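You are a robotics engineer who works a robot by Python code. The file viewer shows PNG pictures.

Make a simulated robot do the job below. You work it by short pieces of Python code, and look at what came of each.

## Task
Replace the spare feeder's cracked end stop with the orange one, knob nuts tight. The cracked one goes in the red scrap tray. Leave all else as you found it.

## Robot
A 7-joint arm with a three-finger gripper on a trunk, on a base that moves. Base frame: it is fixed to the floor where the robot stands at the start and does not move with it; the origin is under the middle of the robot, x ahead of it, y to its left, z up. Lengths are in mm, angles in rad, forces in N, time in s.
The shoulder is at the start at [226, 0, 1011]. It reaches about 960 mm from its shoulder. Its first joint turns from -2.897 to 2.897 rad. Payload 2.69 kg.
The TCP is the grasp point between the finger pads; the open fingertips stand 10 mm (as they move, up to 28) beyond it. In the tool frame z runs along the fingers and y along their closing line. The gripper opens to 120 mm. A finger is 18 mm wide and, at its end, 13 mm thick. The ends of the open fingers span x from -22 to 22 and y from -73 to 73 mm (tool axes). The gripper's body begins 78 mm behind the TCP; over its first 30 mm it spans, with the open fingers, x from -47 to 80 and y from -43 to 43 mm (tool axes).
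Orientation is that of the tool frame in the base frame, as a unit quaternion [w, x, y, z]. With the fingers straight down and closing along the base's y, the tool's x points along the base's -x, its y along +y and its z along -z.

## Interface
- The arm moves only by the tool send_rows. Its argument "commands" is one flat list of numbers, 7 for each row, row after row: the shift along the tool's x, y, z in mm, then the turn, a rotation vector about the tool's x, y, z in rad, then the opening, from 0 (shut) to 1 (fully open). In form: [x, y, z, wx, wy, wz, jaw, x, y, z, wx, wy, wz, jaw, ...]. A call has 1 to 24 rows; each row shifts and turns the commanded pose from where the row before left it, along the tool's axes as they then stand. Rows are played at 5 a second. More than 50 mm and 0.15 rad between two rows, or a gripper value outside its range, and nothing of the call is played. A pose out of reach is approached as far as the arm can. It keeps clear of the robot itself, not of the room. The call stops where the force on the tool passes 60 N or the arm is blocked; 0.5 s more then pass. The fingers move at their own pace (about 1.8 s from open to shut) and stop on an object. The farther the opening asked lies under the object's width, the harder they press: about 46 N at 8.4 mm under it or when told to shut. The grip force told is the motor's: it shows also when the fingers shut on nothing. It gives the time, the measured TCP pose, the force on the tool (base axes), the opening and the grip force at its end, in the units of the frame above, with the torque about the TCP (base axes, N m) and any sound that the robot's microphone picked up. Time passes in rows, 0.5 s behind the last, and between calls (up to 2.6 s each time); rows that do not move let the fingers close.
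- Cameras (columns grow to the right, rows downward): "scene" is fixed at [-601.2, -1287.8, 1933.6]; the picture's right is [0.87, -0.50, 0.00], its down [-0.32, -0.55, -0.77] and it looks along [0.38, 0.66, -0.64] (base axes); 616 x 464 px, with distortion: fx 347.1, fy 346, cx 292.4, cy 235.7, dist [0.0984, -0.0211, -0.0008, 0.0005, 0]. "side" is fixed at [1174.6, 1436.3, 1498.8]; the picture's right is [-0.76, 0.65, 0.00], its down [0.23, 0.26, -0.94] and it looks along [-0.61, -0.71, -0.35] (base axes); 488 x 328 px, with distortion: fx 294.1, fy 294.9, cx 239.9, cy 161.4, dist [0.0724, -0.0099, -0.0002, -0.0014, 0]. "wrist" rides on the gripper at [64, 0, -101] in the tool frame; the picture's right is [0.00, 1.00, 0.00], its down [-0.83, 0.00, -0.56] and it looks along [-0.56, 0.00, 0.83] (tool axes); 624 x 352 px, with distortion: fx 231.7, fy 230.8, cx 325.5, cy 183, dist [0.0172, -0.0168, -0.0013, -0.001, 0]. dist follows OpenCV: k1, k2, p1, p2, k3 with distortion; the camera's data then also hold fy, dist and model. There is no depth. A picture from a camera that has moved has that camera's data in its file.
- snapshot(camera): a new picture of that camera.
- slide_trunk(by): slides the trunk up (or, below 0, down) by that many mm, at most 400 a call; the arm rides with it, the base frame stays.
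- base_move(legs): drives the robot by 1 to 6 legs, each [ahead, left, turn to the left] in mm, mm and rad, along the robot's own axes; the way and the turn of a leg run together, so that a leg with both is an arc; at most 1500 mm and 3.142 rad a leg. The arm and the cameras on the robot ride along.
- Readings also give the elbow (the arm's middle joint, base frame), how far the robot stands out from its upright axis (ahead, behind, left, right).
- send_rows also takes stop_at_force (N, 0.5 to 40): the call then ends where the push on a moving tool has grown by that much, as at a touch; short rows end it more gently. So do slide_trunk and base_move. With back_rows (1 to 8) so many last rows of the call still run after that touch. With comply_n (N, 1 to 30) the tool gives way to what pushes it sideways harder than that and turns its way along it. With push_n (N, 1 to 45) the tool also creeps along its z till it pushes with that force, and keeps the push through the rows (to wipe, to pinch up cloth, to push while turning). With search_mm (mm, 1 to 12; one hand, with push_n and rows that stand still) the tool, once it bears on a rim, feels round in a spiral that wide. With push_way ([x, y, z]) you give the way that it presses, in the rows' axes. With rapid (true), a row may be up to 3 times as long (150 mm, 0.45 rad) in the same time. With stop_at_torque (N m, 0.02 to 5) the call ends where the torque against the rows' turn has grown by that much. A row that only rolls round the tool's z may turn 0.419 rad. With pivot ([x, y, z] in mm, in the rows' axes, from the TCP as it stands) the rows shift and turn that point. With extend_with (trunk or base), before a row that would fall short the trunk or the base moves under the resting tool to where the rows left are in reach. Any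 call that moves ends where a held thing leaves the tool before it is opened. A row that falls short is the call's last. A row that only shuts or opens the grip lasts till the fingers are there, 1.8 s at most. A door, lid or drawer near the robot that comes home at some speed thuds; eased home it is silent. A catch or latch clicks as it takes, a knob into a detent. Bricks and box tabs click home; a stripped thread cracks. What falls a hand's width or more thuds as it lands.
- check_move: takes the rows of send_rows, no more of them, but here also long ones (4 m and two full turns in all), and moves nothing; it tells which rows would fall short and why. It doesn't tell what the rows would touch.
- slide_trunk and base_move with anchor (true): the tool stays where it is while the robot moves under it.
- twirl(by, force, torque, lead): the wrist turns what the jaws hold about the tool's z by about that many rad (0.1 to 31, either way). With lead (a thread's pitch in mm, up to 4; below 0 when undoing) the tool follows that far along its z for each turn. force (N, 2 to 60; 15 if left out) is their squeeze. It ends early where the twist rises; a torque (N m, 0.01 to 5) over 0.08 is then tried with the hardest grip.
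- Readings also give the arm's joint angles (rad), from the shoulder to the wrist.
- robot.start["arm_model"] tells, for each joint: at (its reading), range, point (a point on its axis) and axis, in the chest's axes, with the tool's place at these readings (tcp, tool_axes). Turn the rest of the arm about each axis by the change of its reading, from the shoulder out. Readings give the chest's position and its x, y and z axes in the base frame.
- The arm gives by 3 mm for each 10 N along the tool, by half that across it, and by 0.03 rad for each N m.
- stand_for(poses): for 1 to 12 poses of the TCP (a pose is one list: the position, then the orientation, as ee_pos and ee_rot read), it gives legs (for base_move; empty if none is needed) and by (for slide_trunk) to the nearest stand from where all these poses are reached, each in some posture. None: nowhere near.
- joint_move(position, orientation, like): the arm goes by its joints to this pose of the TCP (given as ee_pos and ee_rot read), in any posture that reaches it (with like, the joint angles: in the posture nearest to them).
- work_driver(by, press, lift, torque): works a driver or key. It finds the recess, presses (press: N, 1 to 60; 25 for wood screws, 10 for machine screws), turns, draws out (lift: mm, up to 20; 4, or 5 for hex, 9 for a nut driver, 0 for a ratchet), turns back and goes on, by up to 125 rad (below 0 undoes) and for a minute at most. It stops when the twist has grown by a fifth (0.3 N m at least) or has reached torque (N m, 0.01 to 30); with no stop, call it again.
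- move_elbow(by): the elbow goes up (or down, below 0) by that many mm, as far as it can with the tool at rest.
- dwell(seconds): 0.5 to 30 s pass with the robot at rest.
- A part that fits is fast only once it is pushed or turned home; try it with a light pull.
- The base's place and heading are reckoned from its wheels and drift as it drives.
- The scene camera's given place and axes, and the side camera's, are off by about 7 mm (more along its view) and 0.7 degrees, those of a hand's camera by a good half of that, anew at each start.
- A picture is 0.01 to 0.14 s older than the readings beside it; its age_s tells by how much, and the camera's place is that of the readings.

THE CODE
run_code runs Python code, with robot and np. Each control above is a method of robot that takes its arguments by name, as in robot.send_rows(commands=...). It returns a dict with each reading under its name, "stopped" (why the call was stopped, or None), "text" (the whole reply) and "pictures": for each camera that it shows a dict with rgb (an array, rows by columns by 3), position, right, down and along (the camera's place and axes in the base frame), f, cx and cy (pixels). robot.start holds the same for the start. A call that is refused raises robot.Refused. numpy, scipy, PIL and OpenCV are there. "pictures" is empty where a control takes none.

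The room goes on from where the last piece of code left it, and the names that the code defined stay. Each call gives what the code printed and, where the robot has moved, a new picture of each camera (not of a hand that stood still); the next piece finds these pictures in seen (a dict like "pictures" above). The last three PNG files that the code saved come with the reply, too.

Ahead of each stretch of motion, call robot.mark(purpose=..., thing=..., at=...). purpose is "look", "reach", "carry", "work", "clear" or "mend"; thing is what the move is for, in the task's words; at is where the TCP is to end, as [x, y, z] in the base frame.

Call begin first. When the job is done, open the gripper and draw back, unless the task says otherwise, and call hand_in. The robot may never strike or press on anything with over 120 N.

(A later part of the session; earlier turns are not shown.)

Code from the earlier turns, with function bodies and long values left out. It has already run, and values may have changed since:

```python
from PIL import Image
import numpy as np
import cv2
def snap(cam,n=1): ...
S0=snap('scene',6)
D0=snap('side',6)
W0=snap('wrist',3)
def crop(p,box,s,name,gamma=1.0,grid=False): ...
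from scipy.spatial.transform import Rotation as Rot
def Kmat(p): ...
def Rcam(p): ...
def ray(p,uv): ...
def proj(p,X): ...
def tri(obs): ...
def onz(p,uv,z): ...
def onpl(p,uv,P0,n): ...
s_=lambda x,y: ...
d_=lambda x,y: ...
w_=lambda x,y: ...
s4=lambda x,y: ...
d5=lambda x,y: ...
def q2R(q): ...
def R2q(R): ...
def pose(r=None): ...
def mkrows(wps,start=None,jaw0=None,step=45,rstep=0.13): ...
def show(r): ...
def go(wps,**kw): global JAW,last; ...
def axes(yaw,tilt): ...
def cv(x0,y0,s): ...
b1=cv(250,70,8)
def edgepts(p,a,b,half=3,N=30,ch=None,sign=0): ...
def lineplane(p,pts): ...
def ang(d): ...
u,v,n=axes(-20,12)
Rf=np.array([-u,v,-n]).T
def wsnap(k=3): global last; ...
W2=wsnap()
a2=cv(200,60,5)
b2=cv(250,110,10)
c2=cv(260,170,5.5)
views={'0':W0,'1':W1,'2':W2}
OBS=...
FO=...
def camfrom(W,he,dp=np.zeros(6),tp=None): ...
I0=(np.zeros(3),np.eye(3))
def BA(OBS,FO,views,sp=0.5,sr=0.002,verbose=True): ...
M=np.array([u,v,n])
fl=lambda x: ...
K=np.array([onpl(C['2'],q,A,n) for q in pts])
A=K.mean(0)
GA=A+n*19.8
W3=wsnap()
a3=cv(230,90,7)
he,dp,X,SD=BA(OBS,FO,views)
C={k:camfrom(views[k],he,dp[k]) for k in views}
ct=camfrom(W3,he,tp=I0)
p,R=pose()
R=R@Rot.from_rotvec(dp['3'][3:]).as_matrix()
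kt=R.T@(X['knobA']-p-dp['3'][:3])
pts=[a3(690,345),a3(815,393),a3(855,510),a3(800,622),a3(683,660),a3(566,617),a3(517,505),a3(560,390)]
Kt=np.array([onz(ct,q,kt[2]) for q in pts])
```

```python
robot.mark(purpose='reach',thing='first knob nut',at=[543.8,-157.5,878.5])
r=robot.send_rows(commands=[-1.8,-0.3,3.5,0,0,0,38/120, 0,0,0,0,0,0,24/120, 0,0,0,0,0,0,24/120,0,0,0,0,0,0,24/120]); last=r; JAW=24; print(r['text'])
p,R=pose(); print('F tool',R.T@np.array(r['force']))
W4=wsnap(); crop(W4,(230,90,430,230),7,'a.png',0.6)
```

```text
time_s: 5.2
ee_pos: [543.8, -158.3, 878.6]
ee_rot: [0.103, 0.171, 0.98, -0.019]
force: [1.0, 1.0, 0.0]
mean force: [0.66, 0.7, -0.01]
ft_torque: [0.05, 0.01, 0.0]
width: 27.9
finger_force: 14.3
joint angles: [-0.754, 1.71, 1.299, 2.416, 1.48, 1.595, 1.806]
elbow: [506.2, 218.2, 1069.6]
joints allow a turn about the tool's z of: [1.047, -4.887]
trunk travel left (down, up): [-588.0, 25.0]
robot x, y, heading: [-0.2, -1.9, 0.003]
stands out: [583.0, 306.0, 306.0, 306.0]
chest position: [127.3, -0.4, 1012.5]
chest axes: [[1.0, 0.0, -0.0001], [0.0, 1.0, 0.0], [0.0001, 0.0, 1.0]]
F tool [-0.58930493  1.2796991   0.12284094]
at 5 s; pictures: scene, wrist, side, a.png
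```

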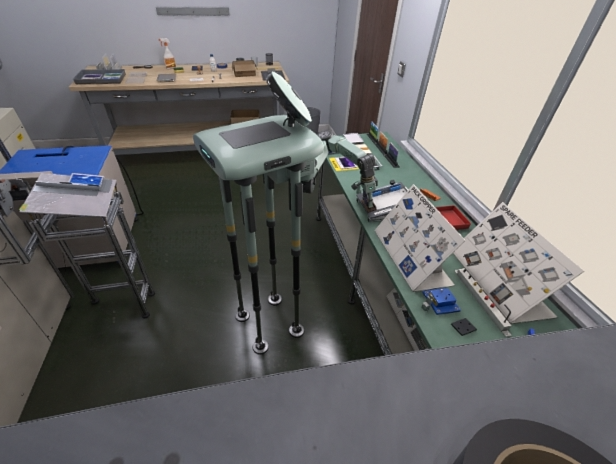

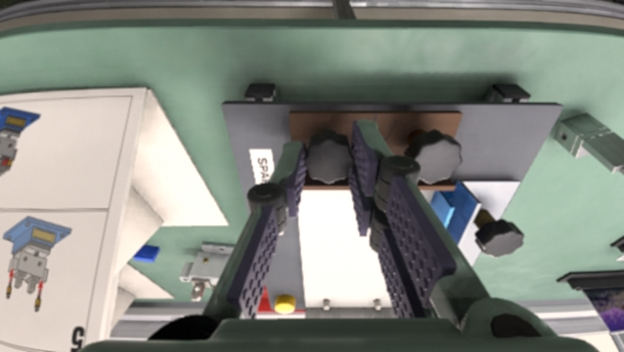

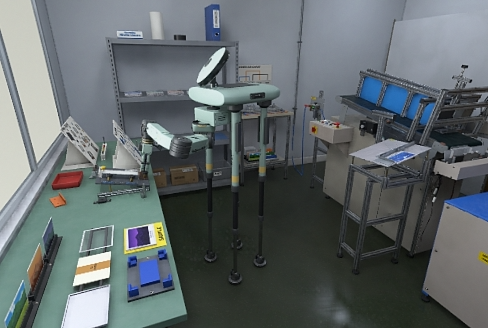

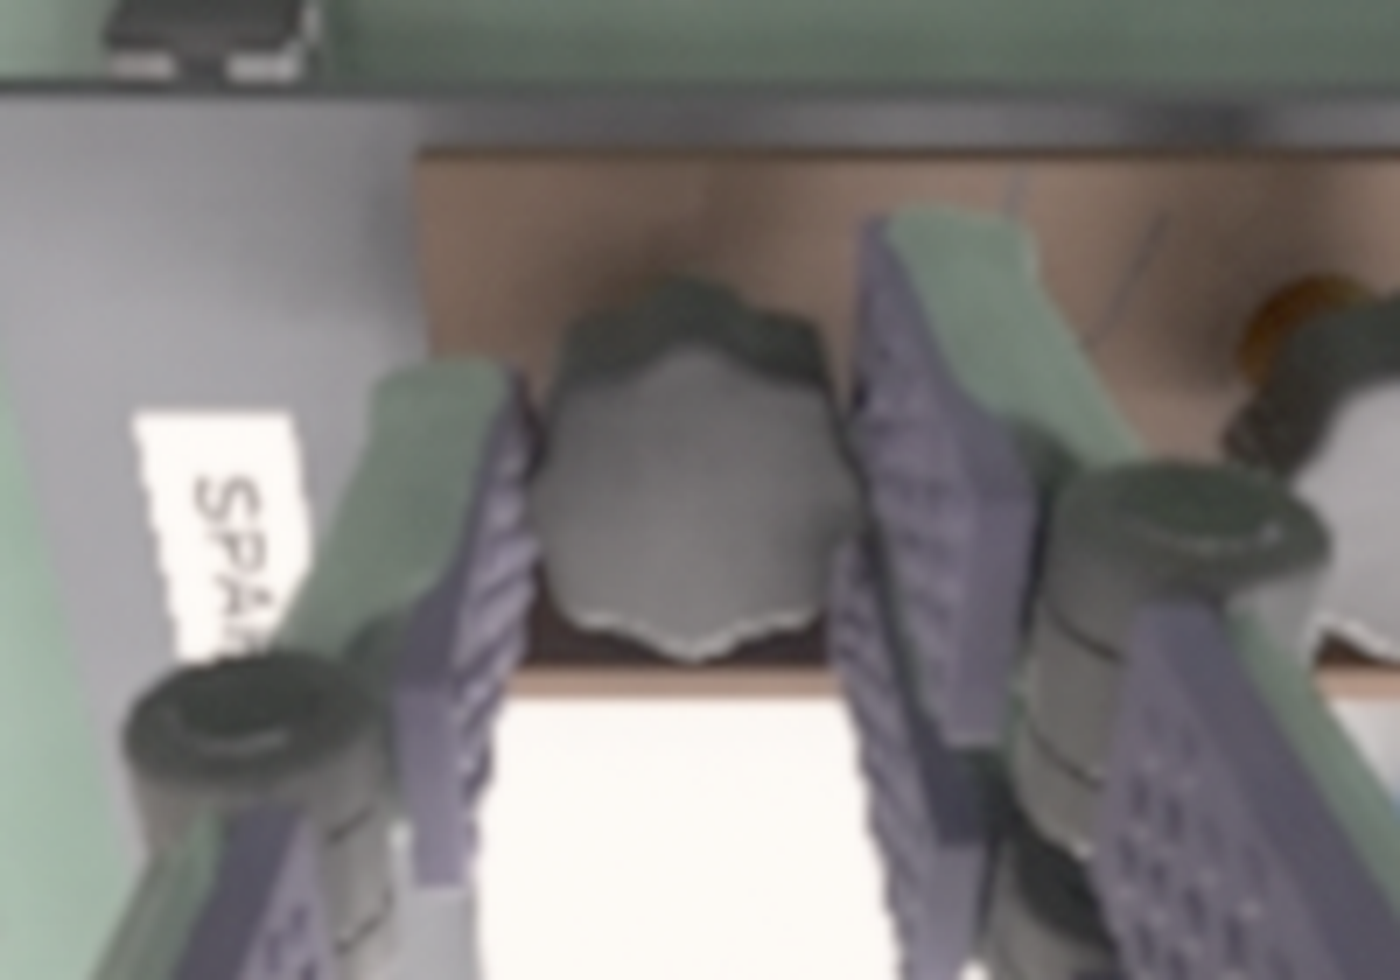

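```python
PA0=pose()
robot.mark(purpose='work',thing='first knob nut',at=[543.4,-158.2,880.5])
r=robot.twirl(by=-12.57,force=25,torque=2.0,lead=-1.0); last=r; print(r['text'])
W5=wsnap(); crop(W5,(230,90,430,230),7,'a.png',0.6)
```

```text
time_s: 52.8
ee_pos: [543.6, -157.1, 879.6]
ee_rot: [0.019, 0.98, -0.167, 0.103]
force: [-0.4, -0.2, 0.2]
mean force: [0.05, -0.11, 0.03]
ft_torque: [-0.01, 0.01, 0.01]
width: 41.6
finger_force: 0.1
joint angles: [-0.827, 1.993, 1.377, 2.417, 1.353, 1.316, -1.299]
elbow: [468.7, 217.7, 1161.1]
trunk travel left (down, up): [-588.0, 25.0]
robot x, y, heading: [-0.2, -1.9, 0.003]
stands out: [604.0, 306.0, 306.0, 306.0]
chest position: [126.0, 0.3, 1011.5]
chest axes: [[1.0, 0.0, 0.0], [0.0, 1.0, 0.0], [0.0, 0.0, 1.0]]
fingers rolled: -12.566
strokes: 5
at 53 s; pictures: scene, wrist, side, a.png
```

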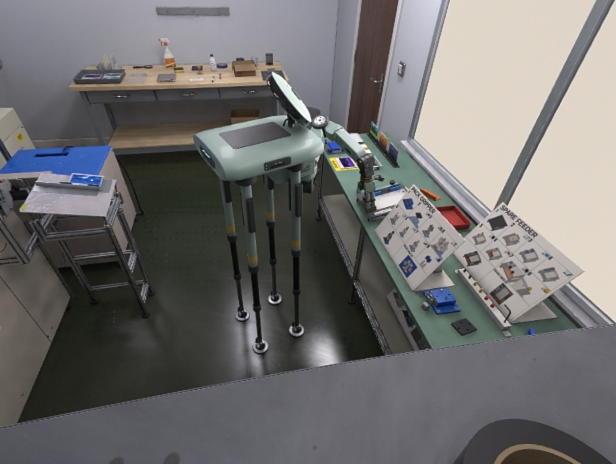

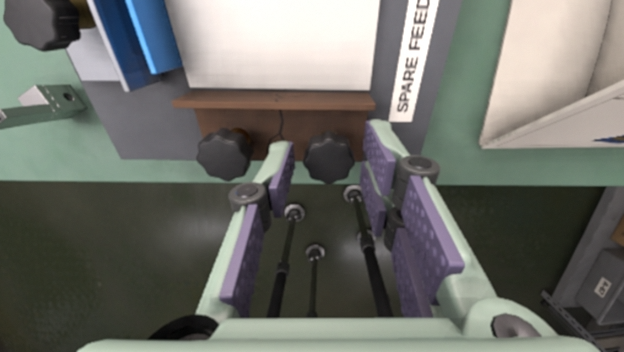

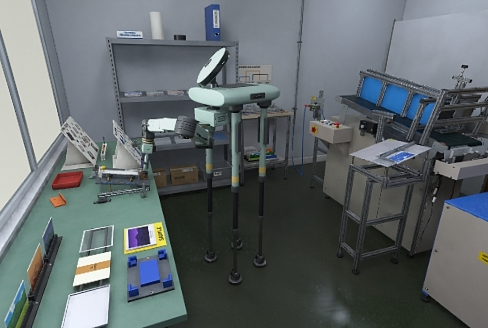

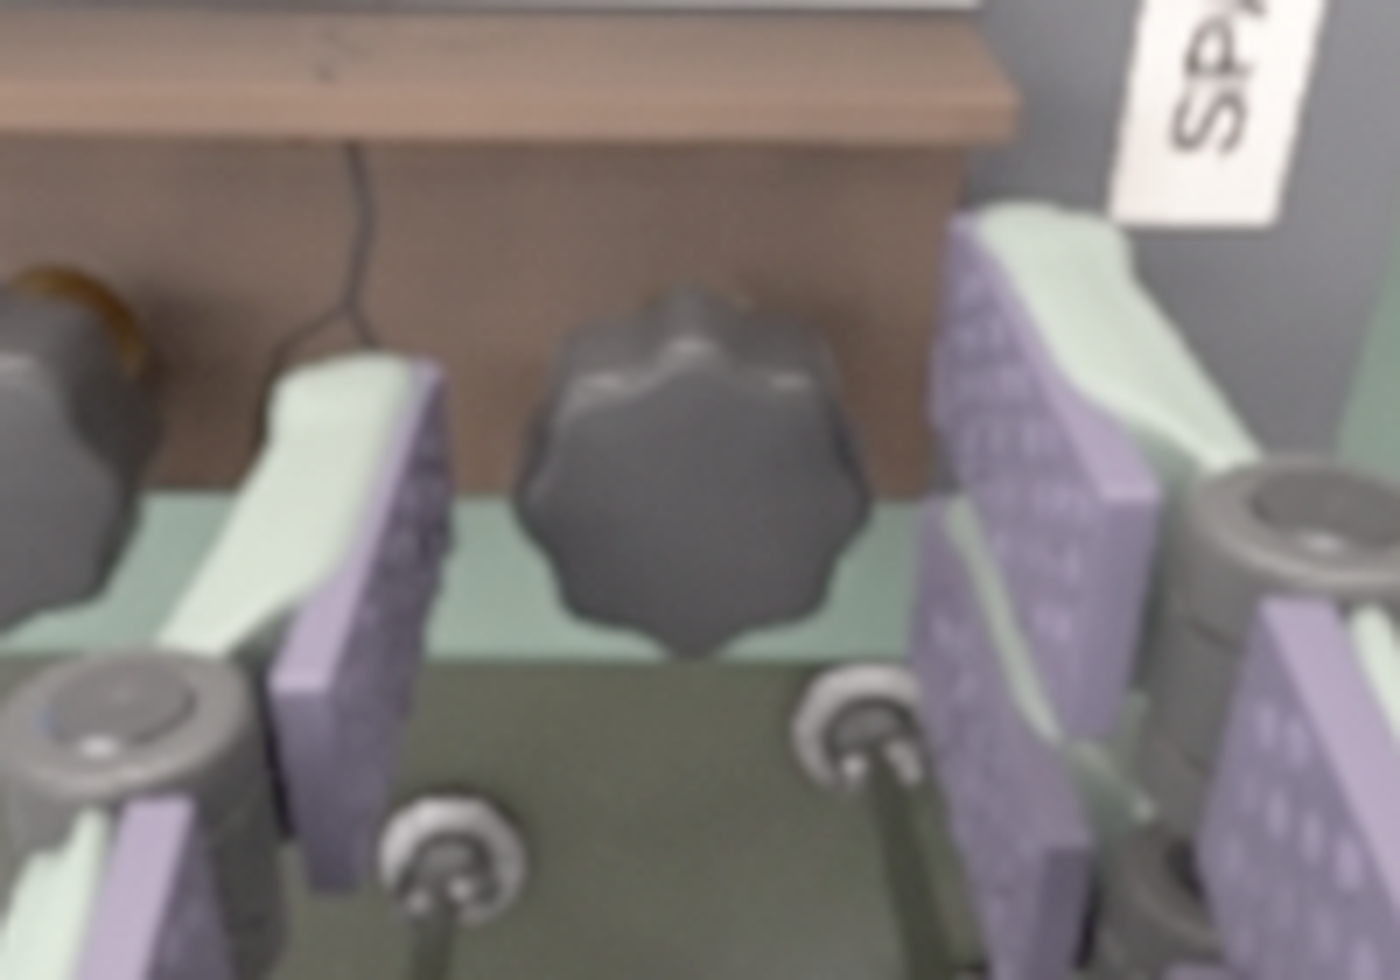

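```python
crop(W5,(110,60,330,200),7,'a.png',0.6)
crop(W4,(380,90,580,270),7,'b.png',0.6)
crop(W5,(330,60,530,200),7,'c.png',0.6)
```

```text
at 53 s; pictures: a.png, b.png, c.png
```

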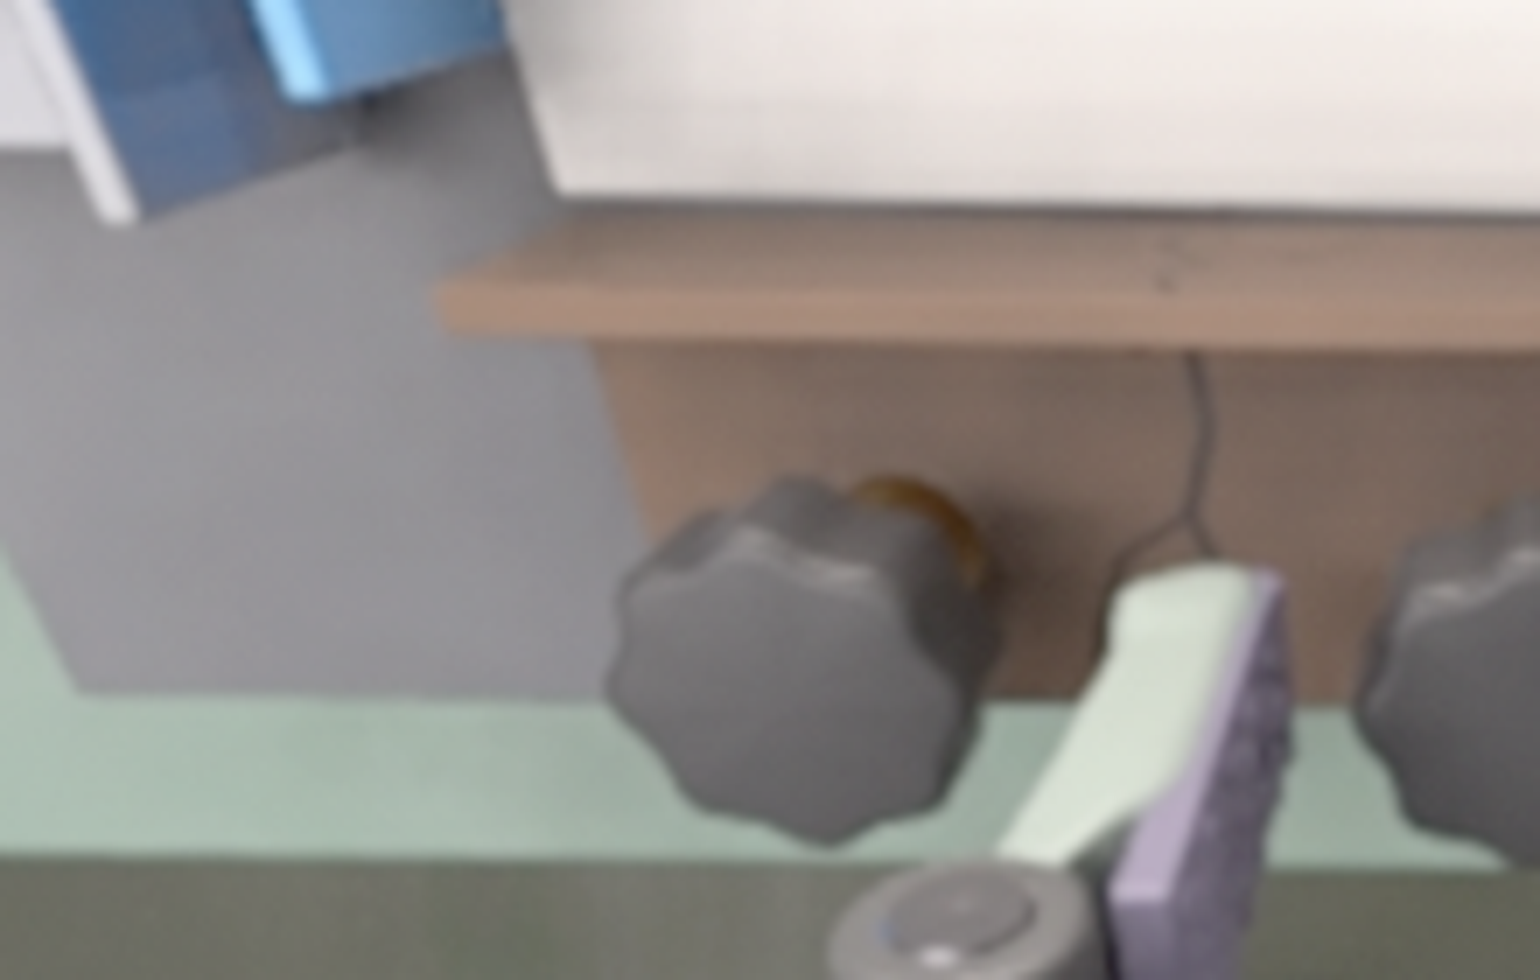

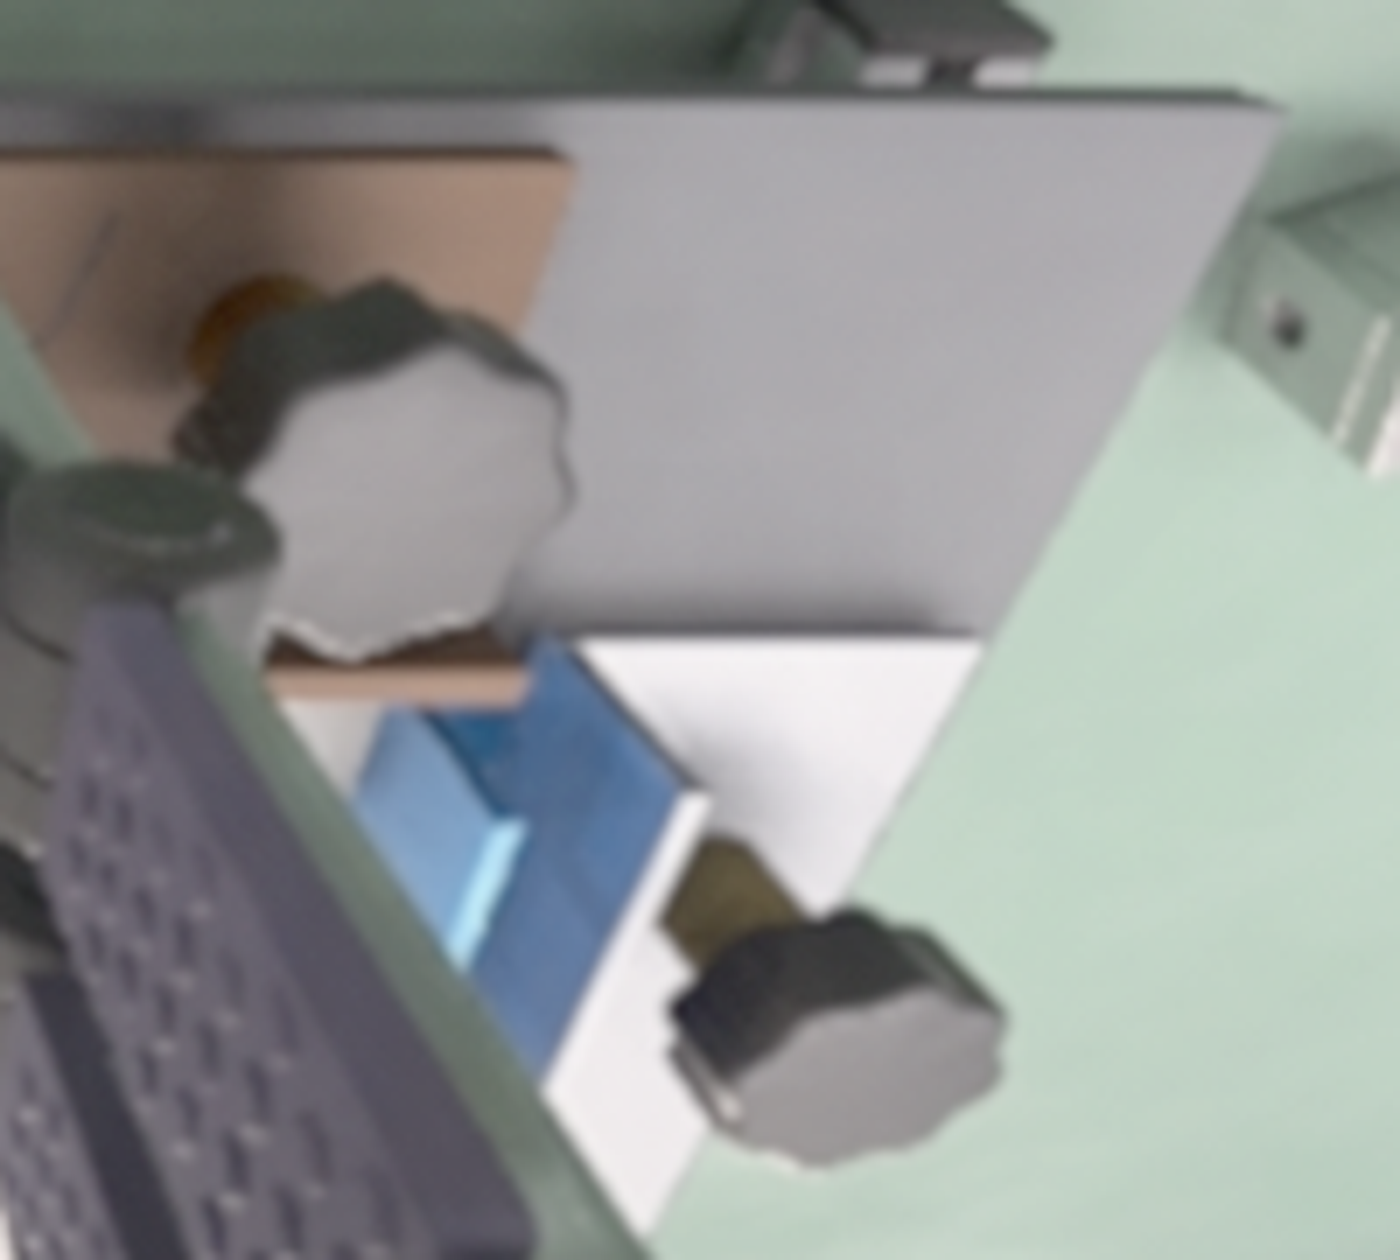

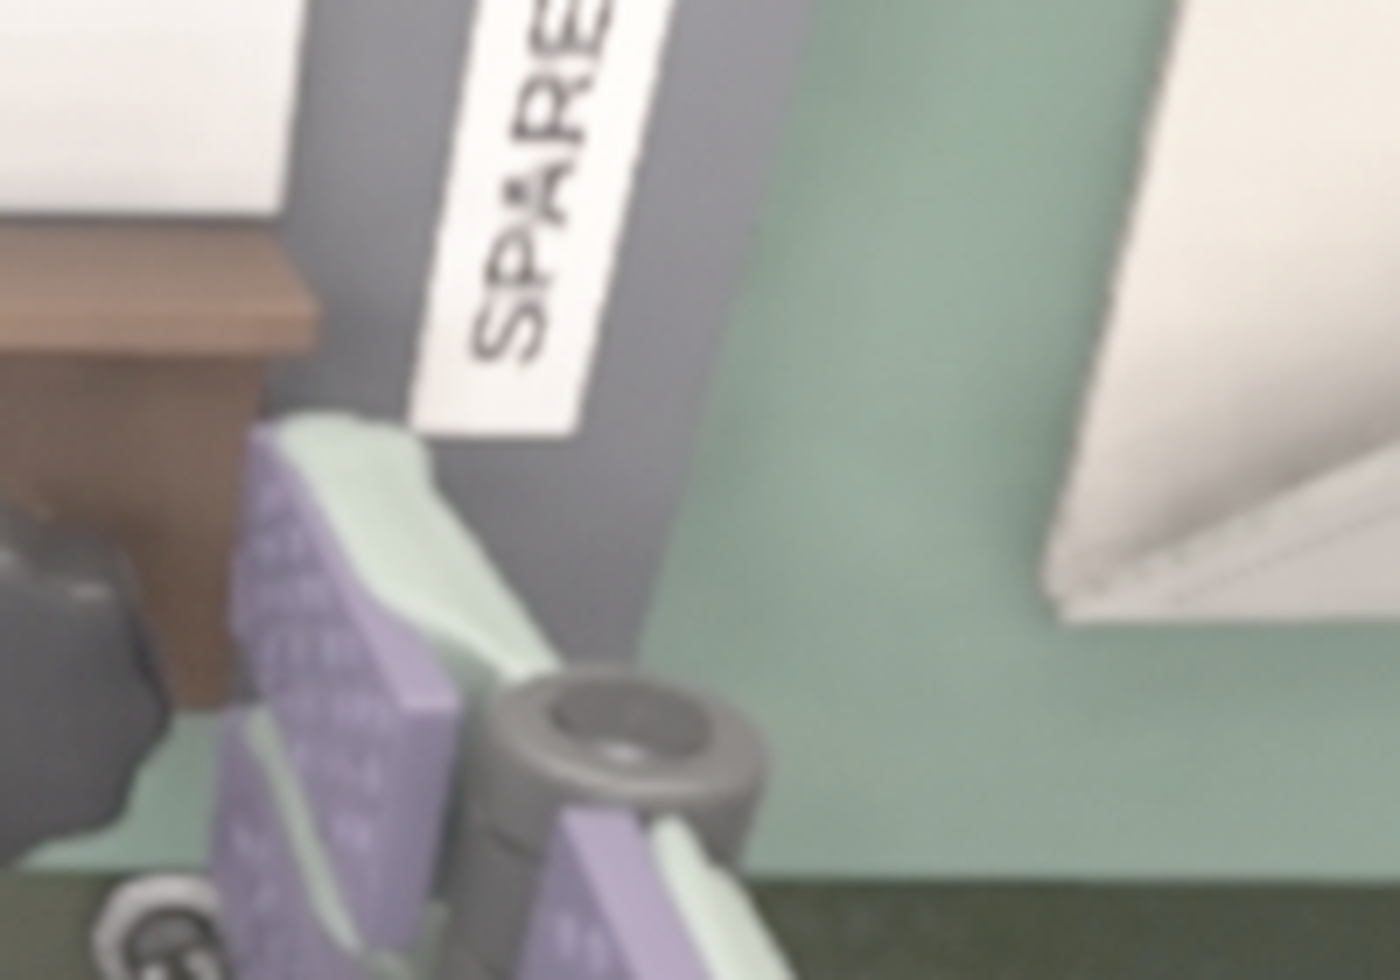

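```python
a5=cv(110,60,7); b4=cv(380,90,7); c5=cv(330,60,7); views['4']=W4; views['5']=W5
for k,q in {'knobA':a3(693,507),'knobAfar':a3(693,660),'knobAnear':a3(695,342),'stopb0':a3(417,161),'lab0':a3(133,412),'lab1':a3(291,412),'deck1':b4(1290,110),'stopb1':b4(580,164),'knobB':b4(402,507)}.items(): OBS[k]['4']=q
for k,q in {'lab0':c5(577,436),'lab1':c5(409,433),'deck1':a5(78,693),'knobB':a5(787,697),'wall0':c5(318,328),'board':c5(1062,625)}.items(): OBS[k]['5']=q
OBS['wall1']={'1':b1(1313,605),'4':b4(528,686),'5':a5(440,310)}
OBS['guide']={'4':b4(697,793),'5':a5(120,222),'2':c2(1080,68)}
FO['5']=[(-1,1,a3(445,368)),(-1,-1,a3(455,545)),(1,3,a3(950,218)),(1,2,a3(930,412)),(1,-2,a3(926,503)),(1,-3,a3(908,655))]
he,dp,X,SD=BA(OBS,FO,views,sp=0.6)
C={k:camfrom(views[k],he,dp[k]) for k in views}
for k in X: print(k,X[k].round(1),(M@(X[k]-X['knobA'])).round(1))
for k in '45':
    p,R=views[k]['tp']; R=R@Rot.from_rotvec(dp[k][3:]).as_matrix(); print('knob in tool',R.T@(X['knobA']-p-dp[k][:3]))
ct=camfrom(W5,he,tp=I0)
print(onz(ct,a3(692,507),18))
for q in [(100,181.8),(500,185.8)]: print(ray(C['5'],q))
```

```text
cost 84.03705230663562 275 he [ 1.4  -1.64 -0.91] [-0.09 -0.39  0.1 ] sd [0.48 0.3  2.55] [0.09 0.17 0.12]
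fg [ 8.42 12.94  0.27] {'0': np.float64(7.0), '1': np.float64(17.0), '2': np.float64(24.7), '3': np.float64(25.3), '5': np.float64(25.7)}
0 [ 0.27 -0.39  0.02] [-0.04 -0.11  0.06]
1 [-1.43  0.45 -0.27] [ 0.03  0.08 -0.1 ]
2 [-0.35  0.72  0.46] [ 0.08  0.07 -0.09]
3 [ 0.35 -0.27  0.52] [-0.04 -0.08  0.05]
4 [ 0.87 -0.02 -0.3 ] [-0.02 -0.    0.13]
5 [-0.19 -0.26 -0.29] [-0.04 -0.   -0.02]
knobA [ 548.2 -159.3  861.7] [0. 0. 0.]
knobAfar [ 562.5 -164.6  865.3] [15.7 -0.1  0.3]
knobAnear [ 533.4 -153.9  860.3] [-15.8   0.1   1.9]
knobB [ 568.9 -100.6  862.8] [-0.4 62.2  1.2]
deck0 [ 511.2 -221.3  817.3] [-22.6 -70.9 -40.6]
deck1 [589.5  -6.1 819.6] [-22.1 158.1 -38.4]
stopb0 [ 528.9 -179.5  825.3] [-18.6 -25.6 -33.3]
stopb1 [568.2 -72.9 825.4] [-18.1  88.  -33.4]
wall0 [ 566.4 -193.5  854.9] [ 26.7 -25.9 -12.7]
lab0 [ 544.  -220.4  826.7] [  9.3 -58.8 -37.8]
lab1 [ 549.9 -204.5  826.6] [  9.3 -41.8 -37.9]
lab3 [ 634.  -235.9  845.1] [101.  -42.6 -38.5]
yellow [ 734.9 -281.8  879. ] [216.1 -51.3 -28.3]
sk [764.  -95.8 897.3] [184.5 133.5  -2.9]
skn [655.9 -59.7 877.3] [ 68.9 130.5   1.2]
ew0 [ 754.9 -264.1  891.4] [231.2 -27.8 -18.8]
ew1 [ 794.8 -155.8  890.7] [231.5  87.6 -19.6]
pin0 [ 744.5 -232.2  882.4] [209.   -1.4 -23.3]
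pin1 [ 767.7 -175.3  881.6] [211.2  60.  -24.6]
deckfar0 [ 746.1 -307.7  876.2] [234.5 -71.7 -35.1]
board [ 490.1 -286.2  787.2] [ -26.4 -139.1  -70.6]
wall1 [605.2 -87.4 855.5] [ 27.   87.1 -12.1]
guide [617.  -74.1 864.1] [ 35.2 103.6  -5.1]
knob in tool [-0.16779599  0.28030435 16.95820204]
knob in tool [ 1.43218411  0.20077883 18.26980933]
[-0.7041101   0.11172843 18.        ]
(array([ 584.39488767, -169.5909118 ,  992.60395429]), array([-0.02074464,  0.74215822, -0.66990361]))
(array([ 584.39488767, -169.5909118 ,  992.60395429]), array([-0.49331742, -0.4664584 , -0.7342033 ]))
at 53 s; pictures: none, as the robot has not moved
```

```python
A=X['knobA'].copy(); B=A+62.2*v
robot.mark(purpose='work',thing='first knob nut',at=[542.6,-157.5,885])
r=robot.twirl(by=-31,force=20,lead=-1.0); last=r; print(r['text'])
W6=wsnap(); crop(W6,(230,90,430,230),7,'a.png',0.6)
print(M@(pose()[0]-A))
```

```text
time_s: 106.7
ee_pos: [540.6, -156.5, 886.3]
ee_rot: [0.084, 0.858, 0.502, 0.068]
force: [-0.4, 0.1, -0.1]
ft_torque: [-0.02, -0.01, 0.02]
width: 28.0
finger_force: 45.7
joint angles: [-0.855, 2.058, 1.367, 2.421, 1.309, 1.26, -2.676]
elbow: [461.3, 215.6, 1186.7]
trunk travel left (down, up): [-588.0, 26.0]
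robot x, y, heading: [-0.2, -1.9, 0.003]
stands out: [580.0, 306.0, 306.0, 306.0]
chest position: [126.1, 0.3, 1011.2]
chest axes: [[1.0, 0.0, -0.0001], [0.0, 1.0, 0.0], [0.0001, 0.0, 1.0]]
fingers rolled: -13.963
strokes: 5
stopped: it has come off its thread and is still held
[-2.85902379  0.04887699 25.71121361]
at 107 s; pictures: scene, wrist, side, a.png
```

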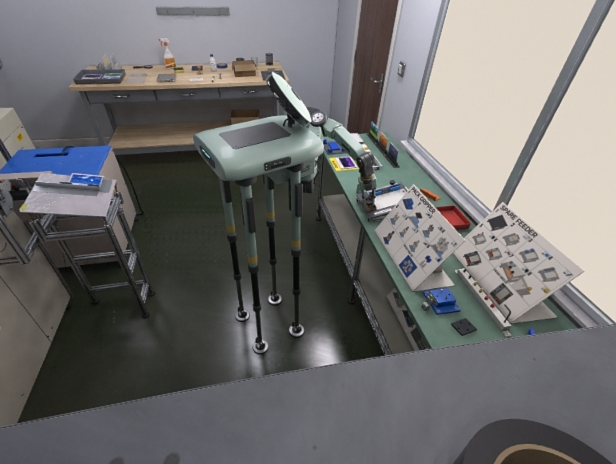

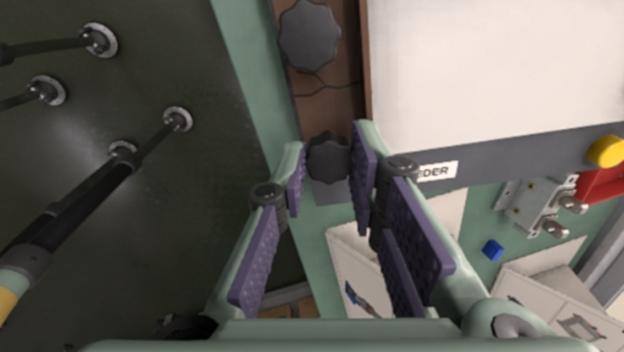

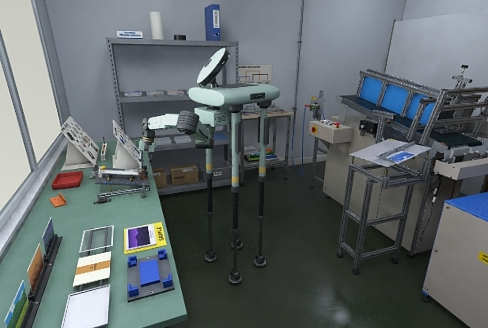

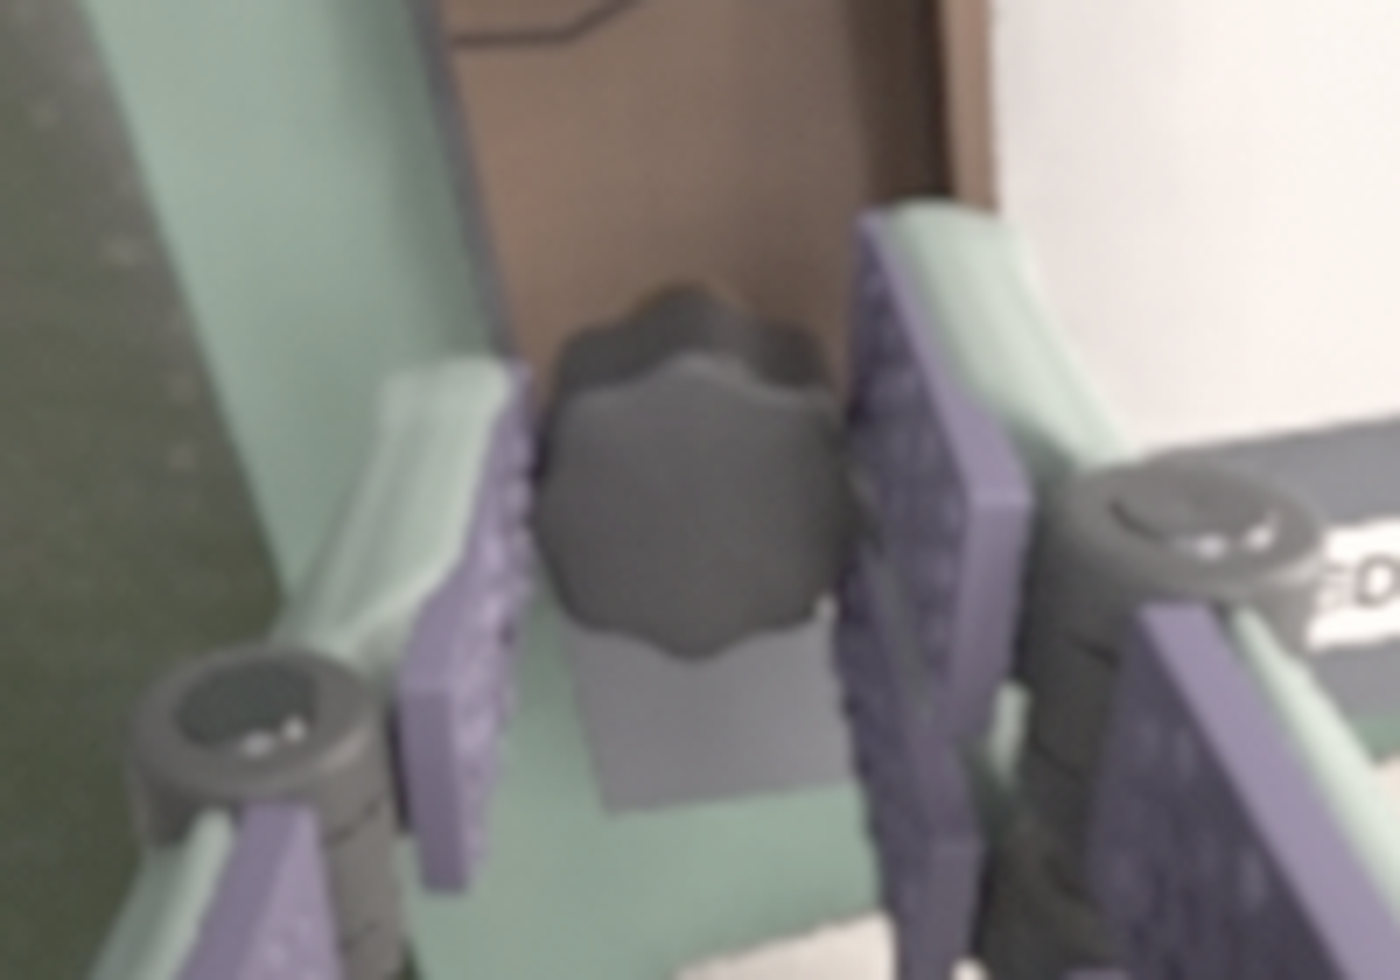

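```python
from PIL import ImageDraw
uh=np.array([np.cos(np.radians(-20)),np.sin(np.radians(-20)),0]); ez=np.array([0,0,1.])
H=lambda a,b,z:np.array([A[0],A[1],0])+uh*a+v*b+ez*z
hl=lambda x:np.array([(x-A)@uh,(x-A)@v,x[2]]).round(1)
# bench height from its near edge seen in two views
e2=edgepts(W2,(120,27),(520,31),half=4); e5=edgepts(W5,(20,181.5),(215,182.5),half=3); e5b=edgepts(W5,(450,185.5),(600,186),half=3)
e0=edgepts(W0,(335,122),(435,157),half=3)
for z in (778,781,784,787,790):
    print(z,[np.mean([hl(onz(C[k],q,z))[0] for q in e]).round(1) for k,e in (('2',e2),('5',e5),('5',e5b),('0',e0))])
def ortho(p,z,a0,a1,b0,b1,s=2):
    aa,bb=np.meshgrid(np.arange(a1,a0,-1/s),np.arange(b1,b0,-1/s),indexing='ij')
    Pts=np.array([A[0],A[1],z])+aa[...,None]*uh+bb[...,None]*v
    uv=proj(p,Pts.reshape(-1,3)).reshape(aa.shape+(2,)).astype(np.float32)
    c=(Pts-p['position'])@Rcam(p); bad=(c[...,2]<=0)|(np.hypot(c[...,0],c[...,1])>1.7*c[...,2]); uv[bad]=-10
    im=Image.fromarray(cv2.remap(p['rgb'],uv[...,0],uv[...,1],cv2.INTER_CUBIC)); d=ImageDraw.Draw(im)
    for a in range(int(np.ceil(a0/50)*50),a1,50): d.line([(0,(a1-a)*s),(im.width,(a1-a)*s)],fill=(255,255,0)); d.text((2,(a1-a)*s),str(a),fill=(255,0,0))
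    for b in range(int(np.ceil(b0/50)*50),b1,50): d.line([((b1-b)*s,0),((b1-b)*s,im.height)],fill=(255,255,0)); d.text(((b1-b)*s+2,2),str(b),fill=(255,0,0))
    return im
ortho(C['2'],784,-80,560,-250,520,1.5).save('a.png')
ortho(D0,784,-80,560,-250,520,1.5).save('b.png')
ortho(S0,784,-80,560,-250,520,1.5).save('c.png')
```

```text
778 [np.float64(-48.7), np.float64(-49.4), np.float64(-50.6), np.float64(-48.4)]
781 [np.float64(-49.4), np.float64(-48.2), np.float64(-49.4), np.float64(-49.3)]
784 [np.float64(-50.0), np.float64(-47.0), np.float64(-48.2), np.float64(-50.3)]
787 [np.float64(-50.7), np.float64(-45.8), np.float64(-46.9), np.float64(-51.2)]
790 [np.float64(-51.4), np.float64(-44.5), np.float64(-45.7), np.float64(-52.2)]
at 107 s; pictures: a.png, b.png, c.png
```

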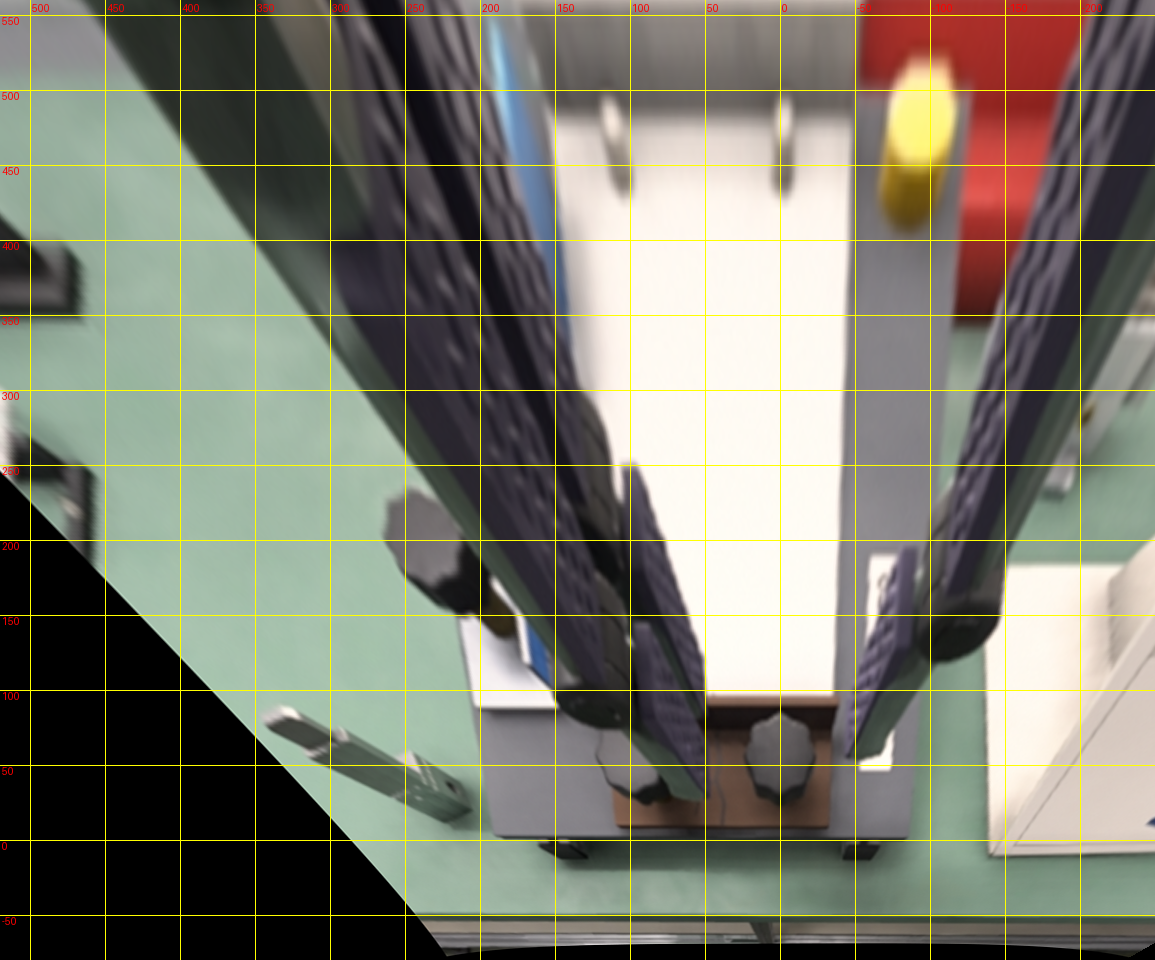

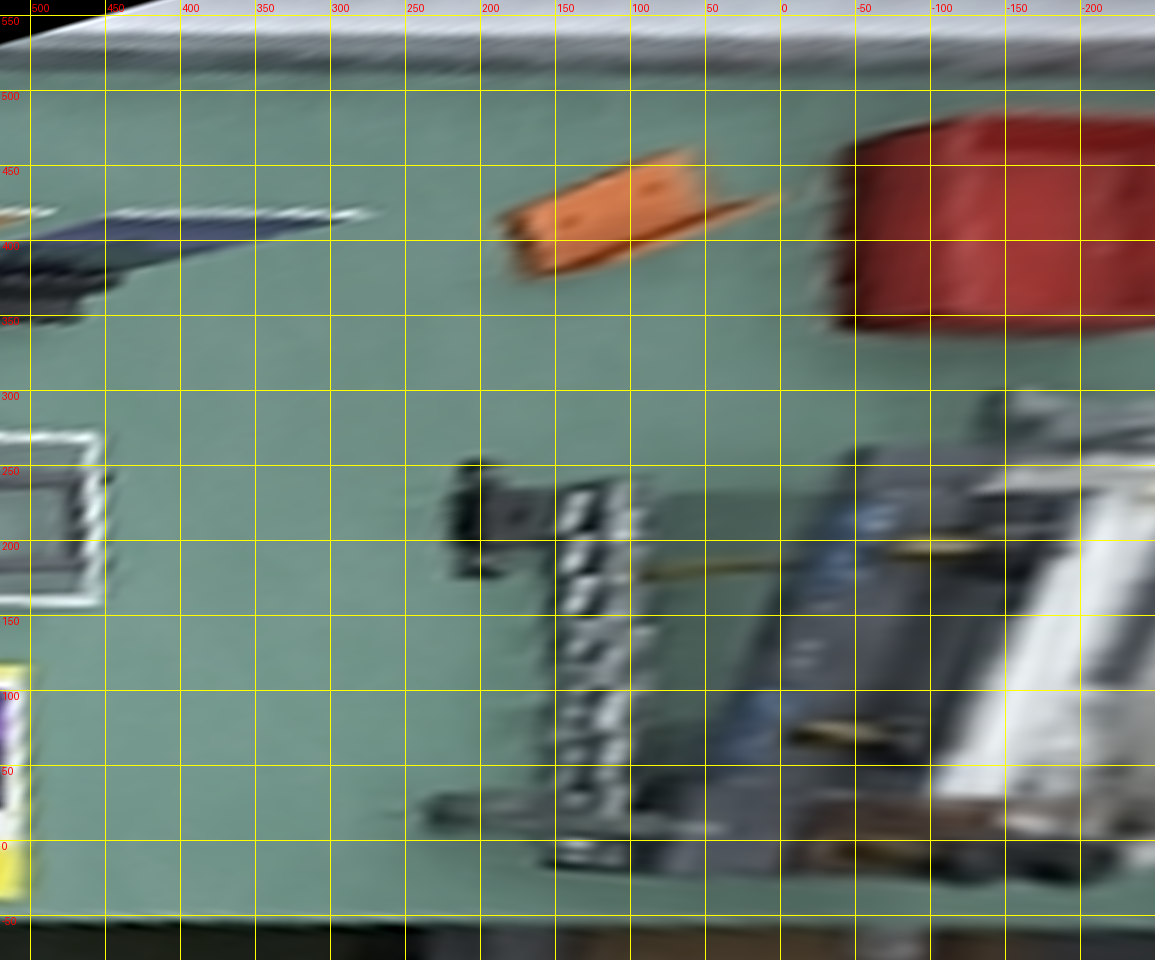

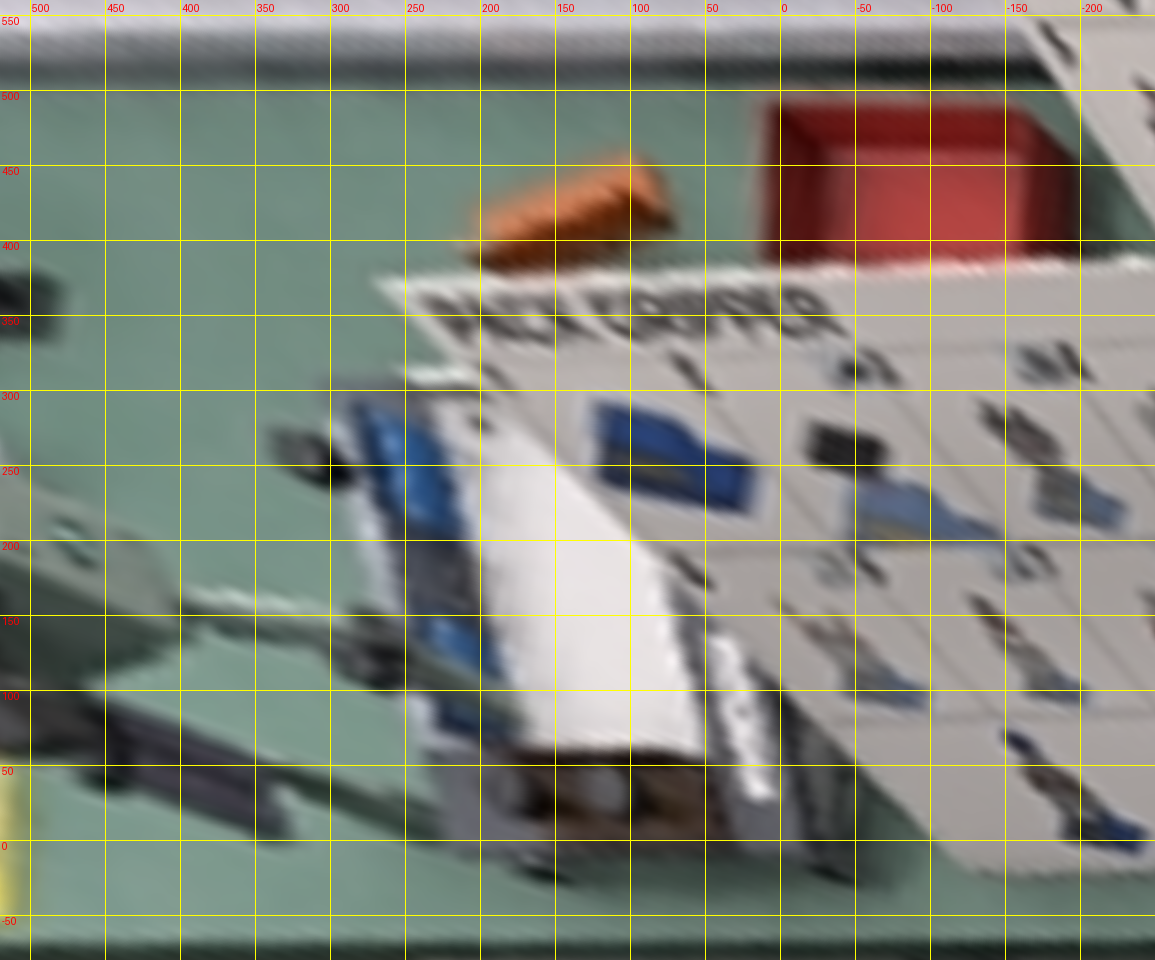

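```python
Rz=lambda deg:Rot.from_rotvec([0,0,np.radians(deg)]).as_matrix()
Rv=np.array([-uh,v,-ez]).T
p,R=pose(); print('phi',np.degrees(Rot.from_matrix(Rf.T@R).as_rotvec()))
PL=lambda p,R:[float(x) for x in list(p)+list(R2q(R))]
Or=np.array([957,-187,812.]); Tr=H(400,-100,815)
print(robot.stand_for(poses=[PL(Or,Rv@Rz(70))])['text'])
print(robot.stand_for(poses=[PL(Tr,Rv@Rz(-90))])['text'])
print(robot.stand_for(poses=[PL(Or,Rv@Rz(70)),PL(Tr,Rv@Rz(-90)),PL(A+17*n,Rf),PL(B+17*n,Rf),PL(H(130,330,830),Rv)])['text'])
NA=H(130,330,830)
wps=[(p+n*28,R,0,14),(H(15,40,965),Rf@Rz(-245),0),(H(120,300,955),Rv@Rz(-185),0),(NA+ez*40,Rv@Rz(-180),0),(NA+ez*8,Rv@Rz(-180),0)]
JAW=0
rows=mkrows(wps); print(len(rows)/7, robot.check_move(commands=rows)['text'])
```

```text
phi [-0.24702656 -0.4271053  99.32192195]
legs: [[225.0, 0.0, 0.0]]
by: 0.0
legs: [[150.0, -150.0, 0.0]]
by: 0.0
legs: [[225.0, 0.0, 0.0], [0.0, 0.0, -0.262]]
by: -200.0
19.0 every row is in reach
at 107 s; pictures: scene, wrist, side
```

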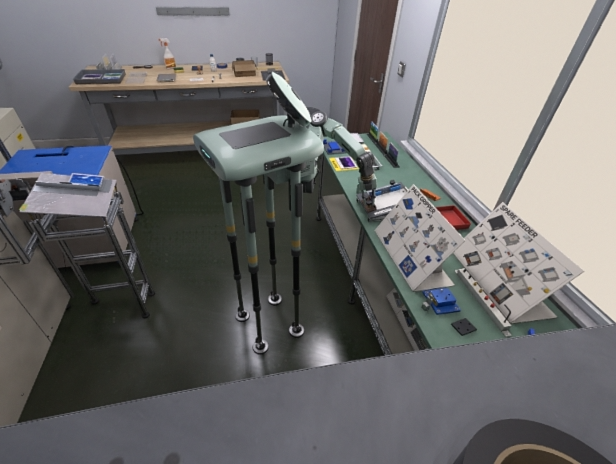

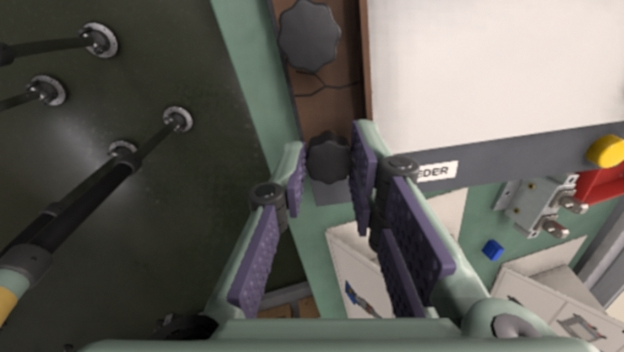

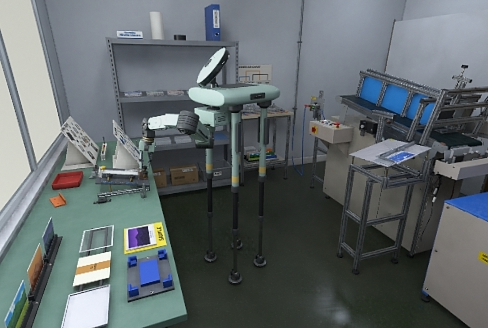

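```python
robot.mark(purpose='carry',thing='first knob nut',at=[float(x) for x in NA])
r=go(wps)
W7=wsnap(); crop(W7,(230,90,430,230),7,'a.png',0.6)
r=go([(NA-ez*5,Rv@Rz(-180),0,2.0)],stop_at_force=3)
print(hl(pose()[0]))
```

```text
time_s: 110.9
ee_pos: [783.9, 105.9, 836.9]
ee_rot: [0.002, 0.985, -0.174, 0.0]
force: [0.2, 0.2, 0.0]
ft_torque: [0.0, 0.02, -0.01]
width: 28.0
finger_force: 45.6
joint angles: [-0.948, 1.648, 1.492, 1.513, 1.496, 1.653, -0.222]
elbow: [465.4, 270.6, 1039.9]
joints allow a turn about the tool's z of: [3.142, -2.793]
trunk travel left (down, up): [-588.0, 26.0]
robot x, y, heading: [-0.2, -1.9, 0.003]
stands out: [870.0, 306.0, 336.0, 306.0]
chest position: [125.9, -0.1, 1010.1]
chest axes: [[1.0, 0.0, 0.0001], [0.0, 1.0, 0.0], [-0.0001, 0.0, 1.0]]
time_s: 112.6
ee_pos: [781.6, 106.6, 829.9]
ee_rot: [0.002, 0.985, -0.174, 0.0]
force: [0.2, 0.6, 1.0]
ft_torque: [-0.04, 0.01, 0.0]
width: 28.0
finger_force: 46.6
joint angles: [-0.951, 1.639, 1.501, 1.52, 1.503, 1.644, -0.223]
elbow: [462.8, 274.7, 1035.3]
joints allow a turn about the tool's z of: [3.142, -2.793]
trunk travel left (down, up): [-587.0, 26.0]
robot x, y, heading: [-0.2, -1.9, 0.003]
stands out: [869.0, 306.0, 338.0, 306.0]
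chest position: [126.0, -0.1, 1010.1]
chest axes: [[1.0, 0.0, 0.0], [0.0, 1.0, 0.0], [0.0, 0.0, 1.0]]
stopped in row 6: the force on the tool changed by as much as was asked; the commanded pose now lies on the row's line, as far along as the tool got
[128.3 329.7 829.9]
at 113 s; pictures: scene, wrist, side, a.png
```

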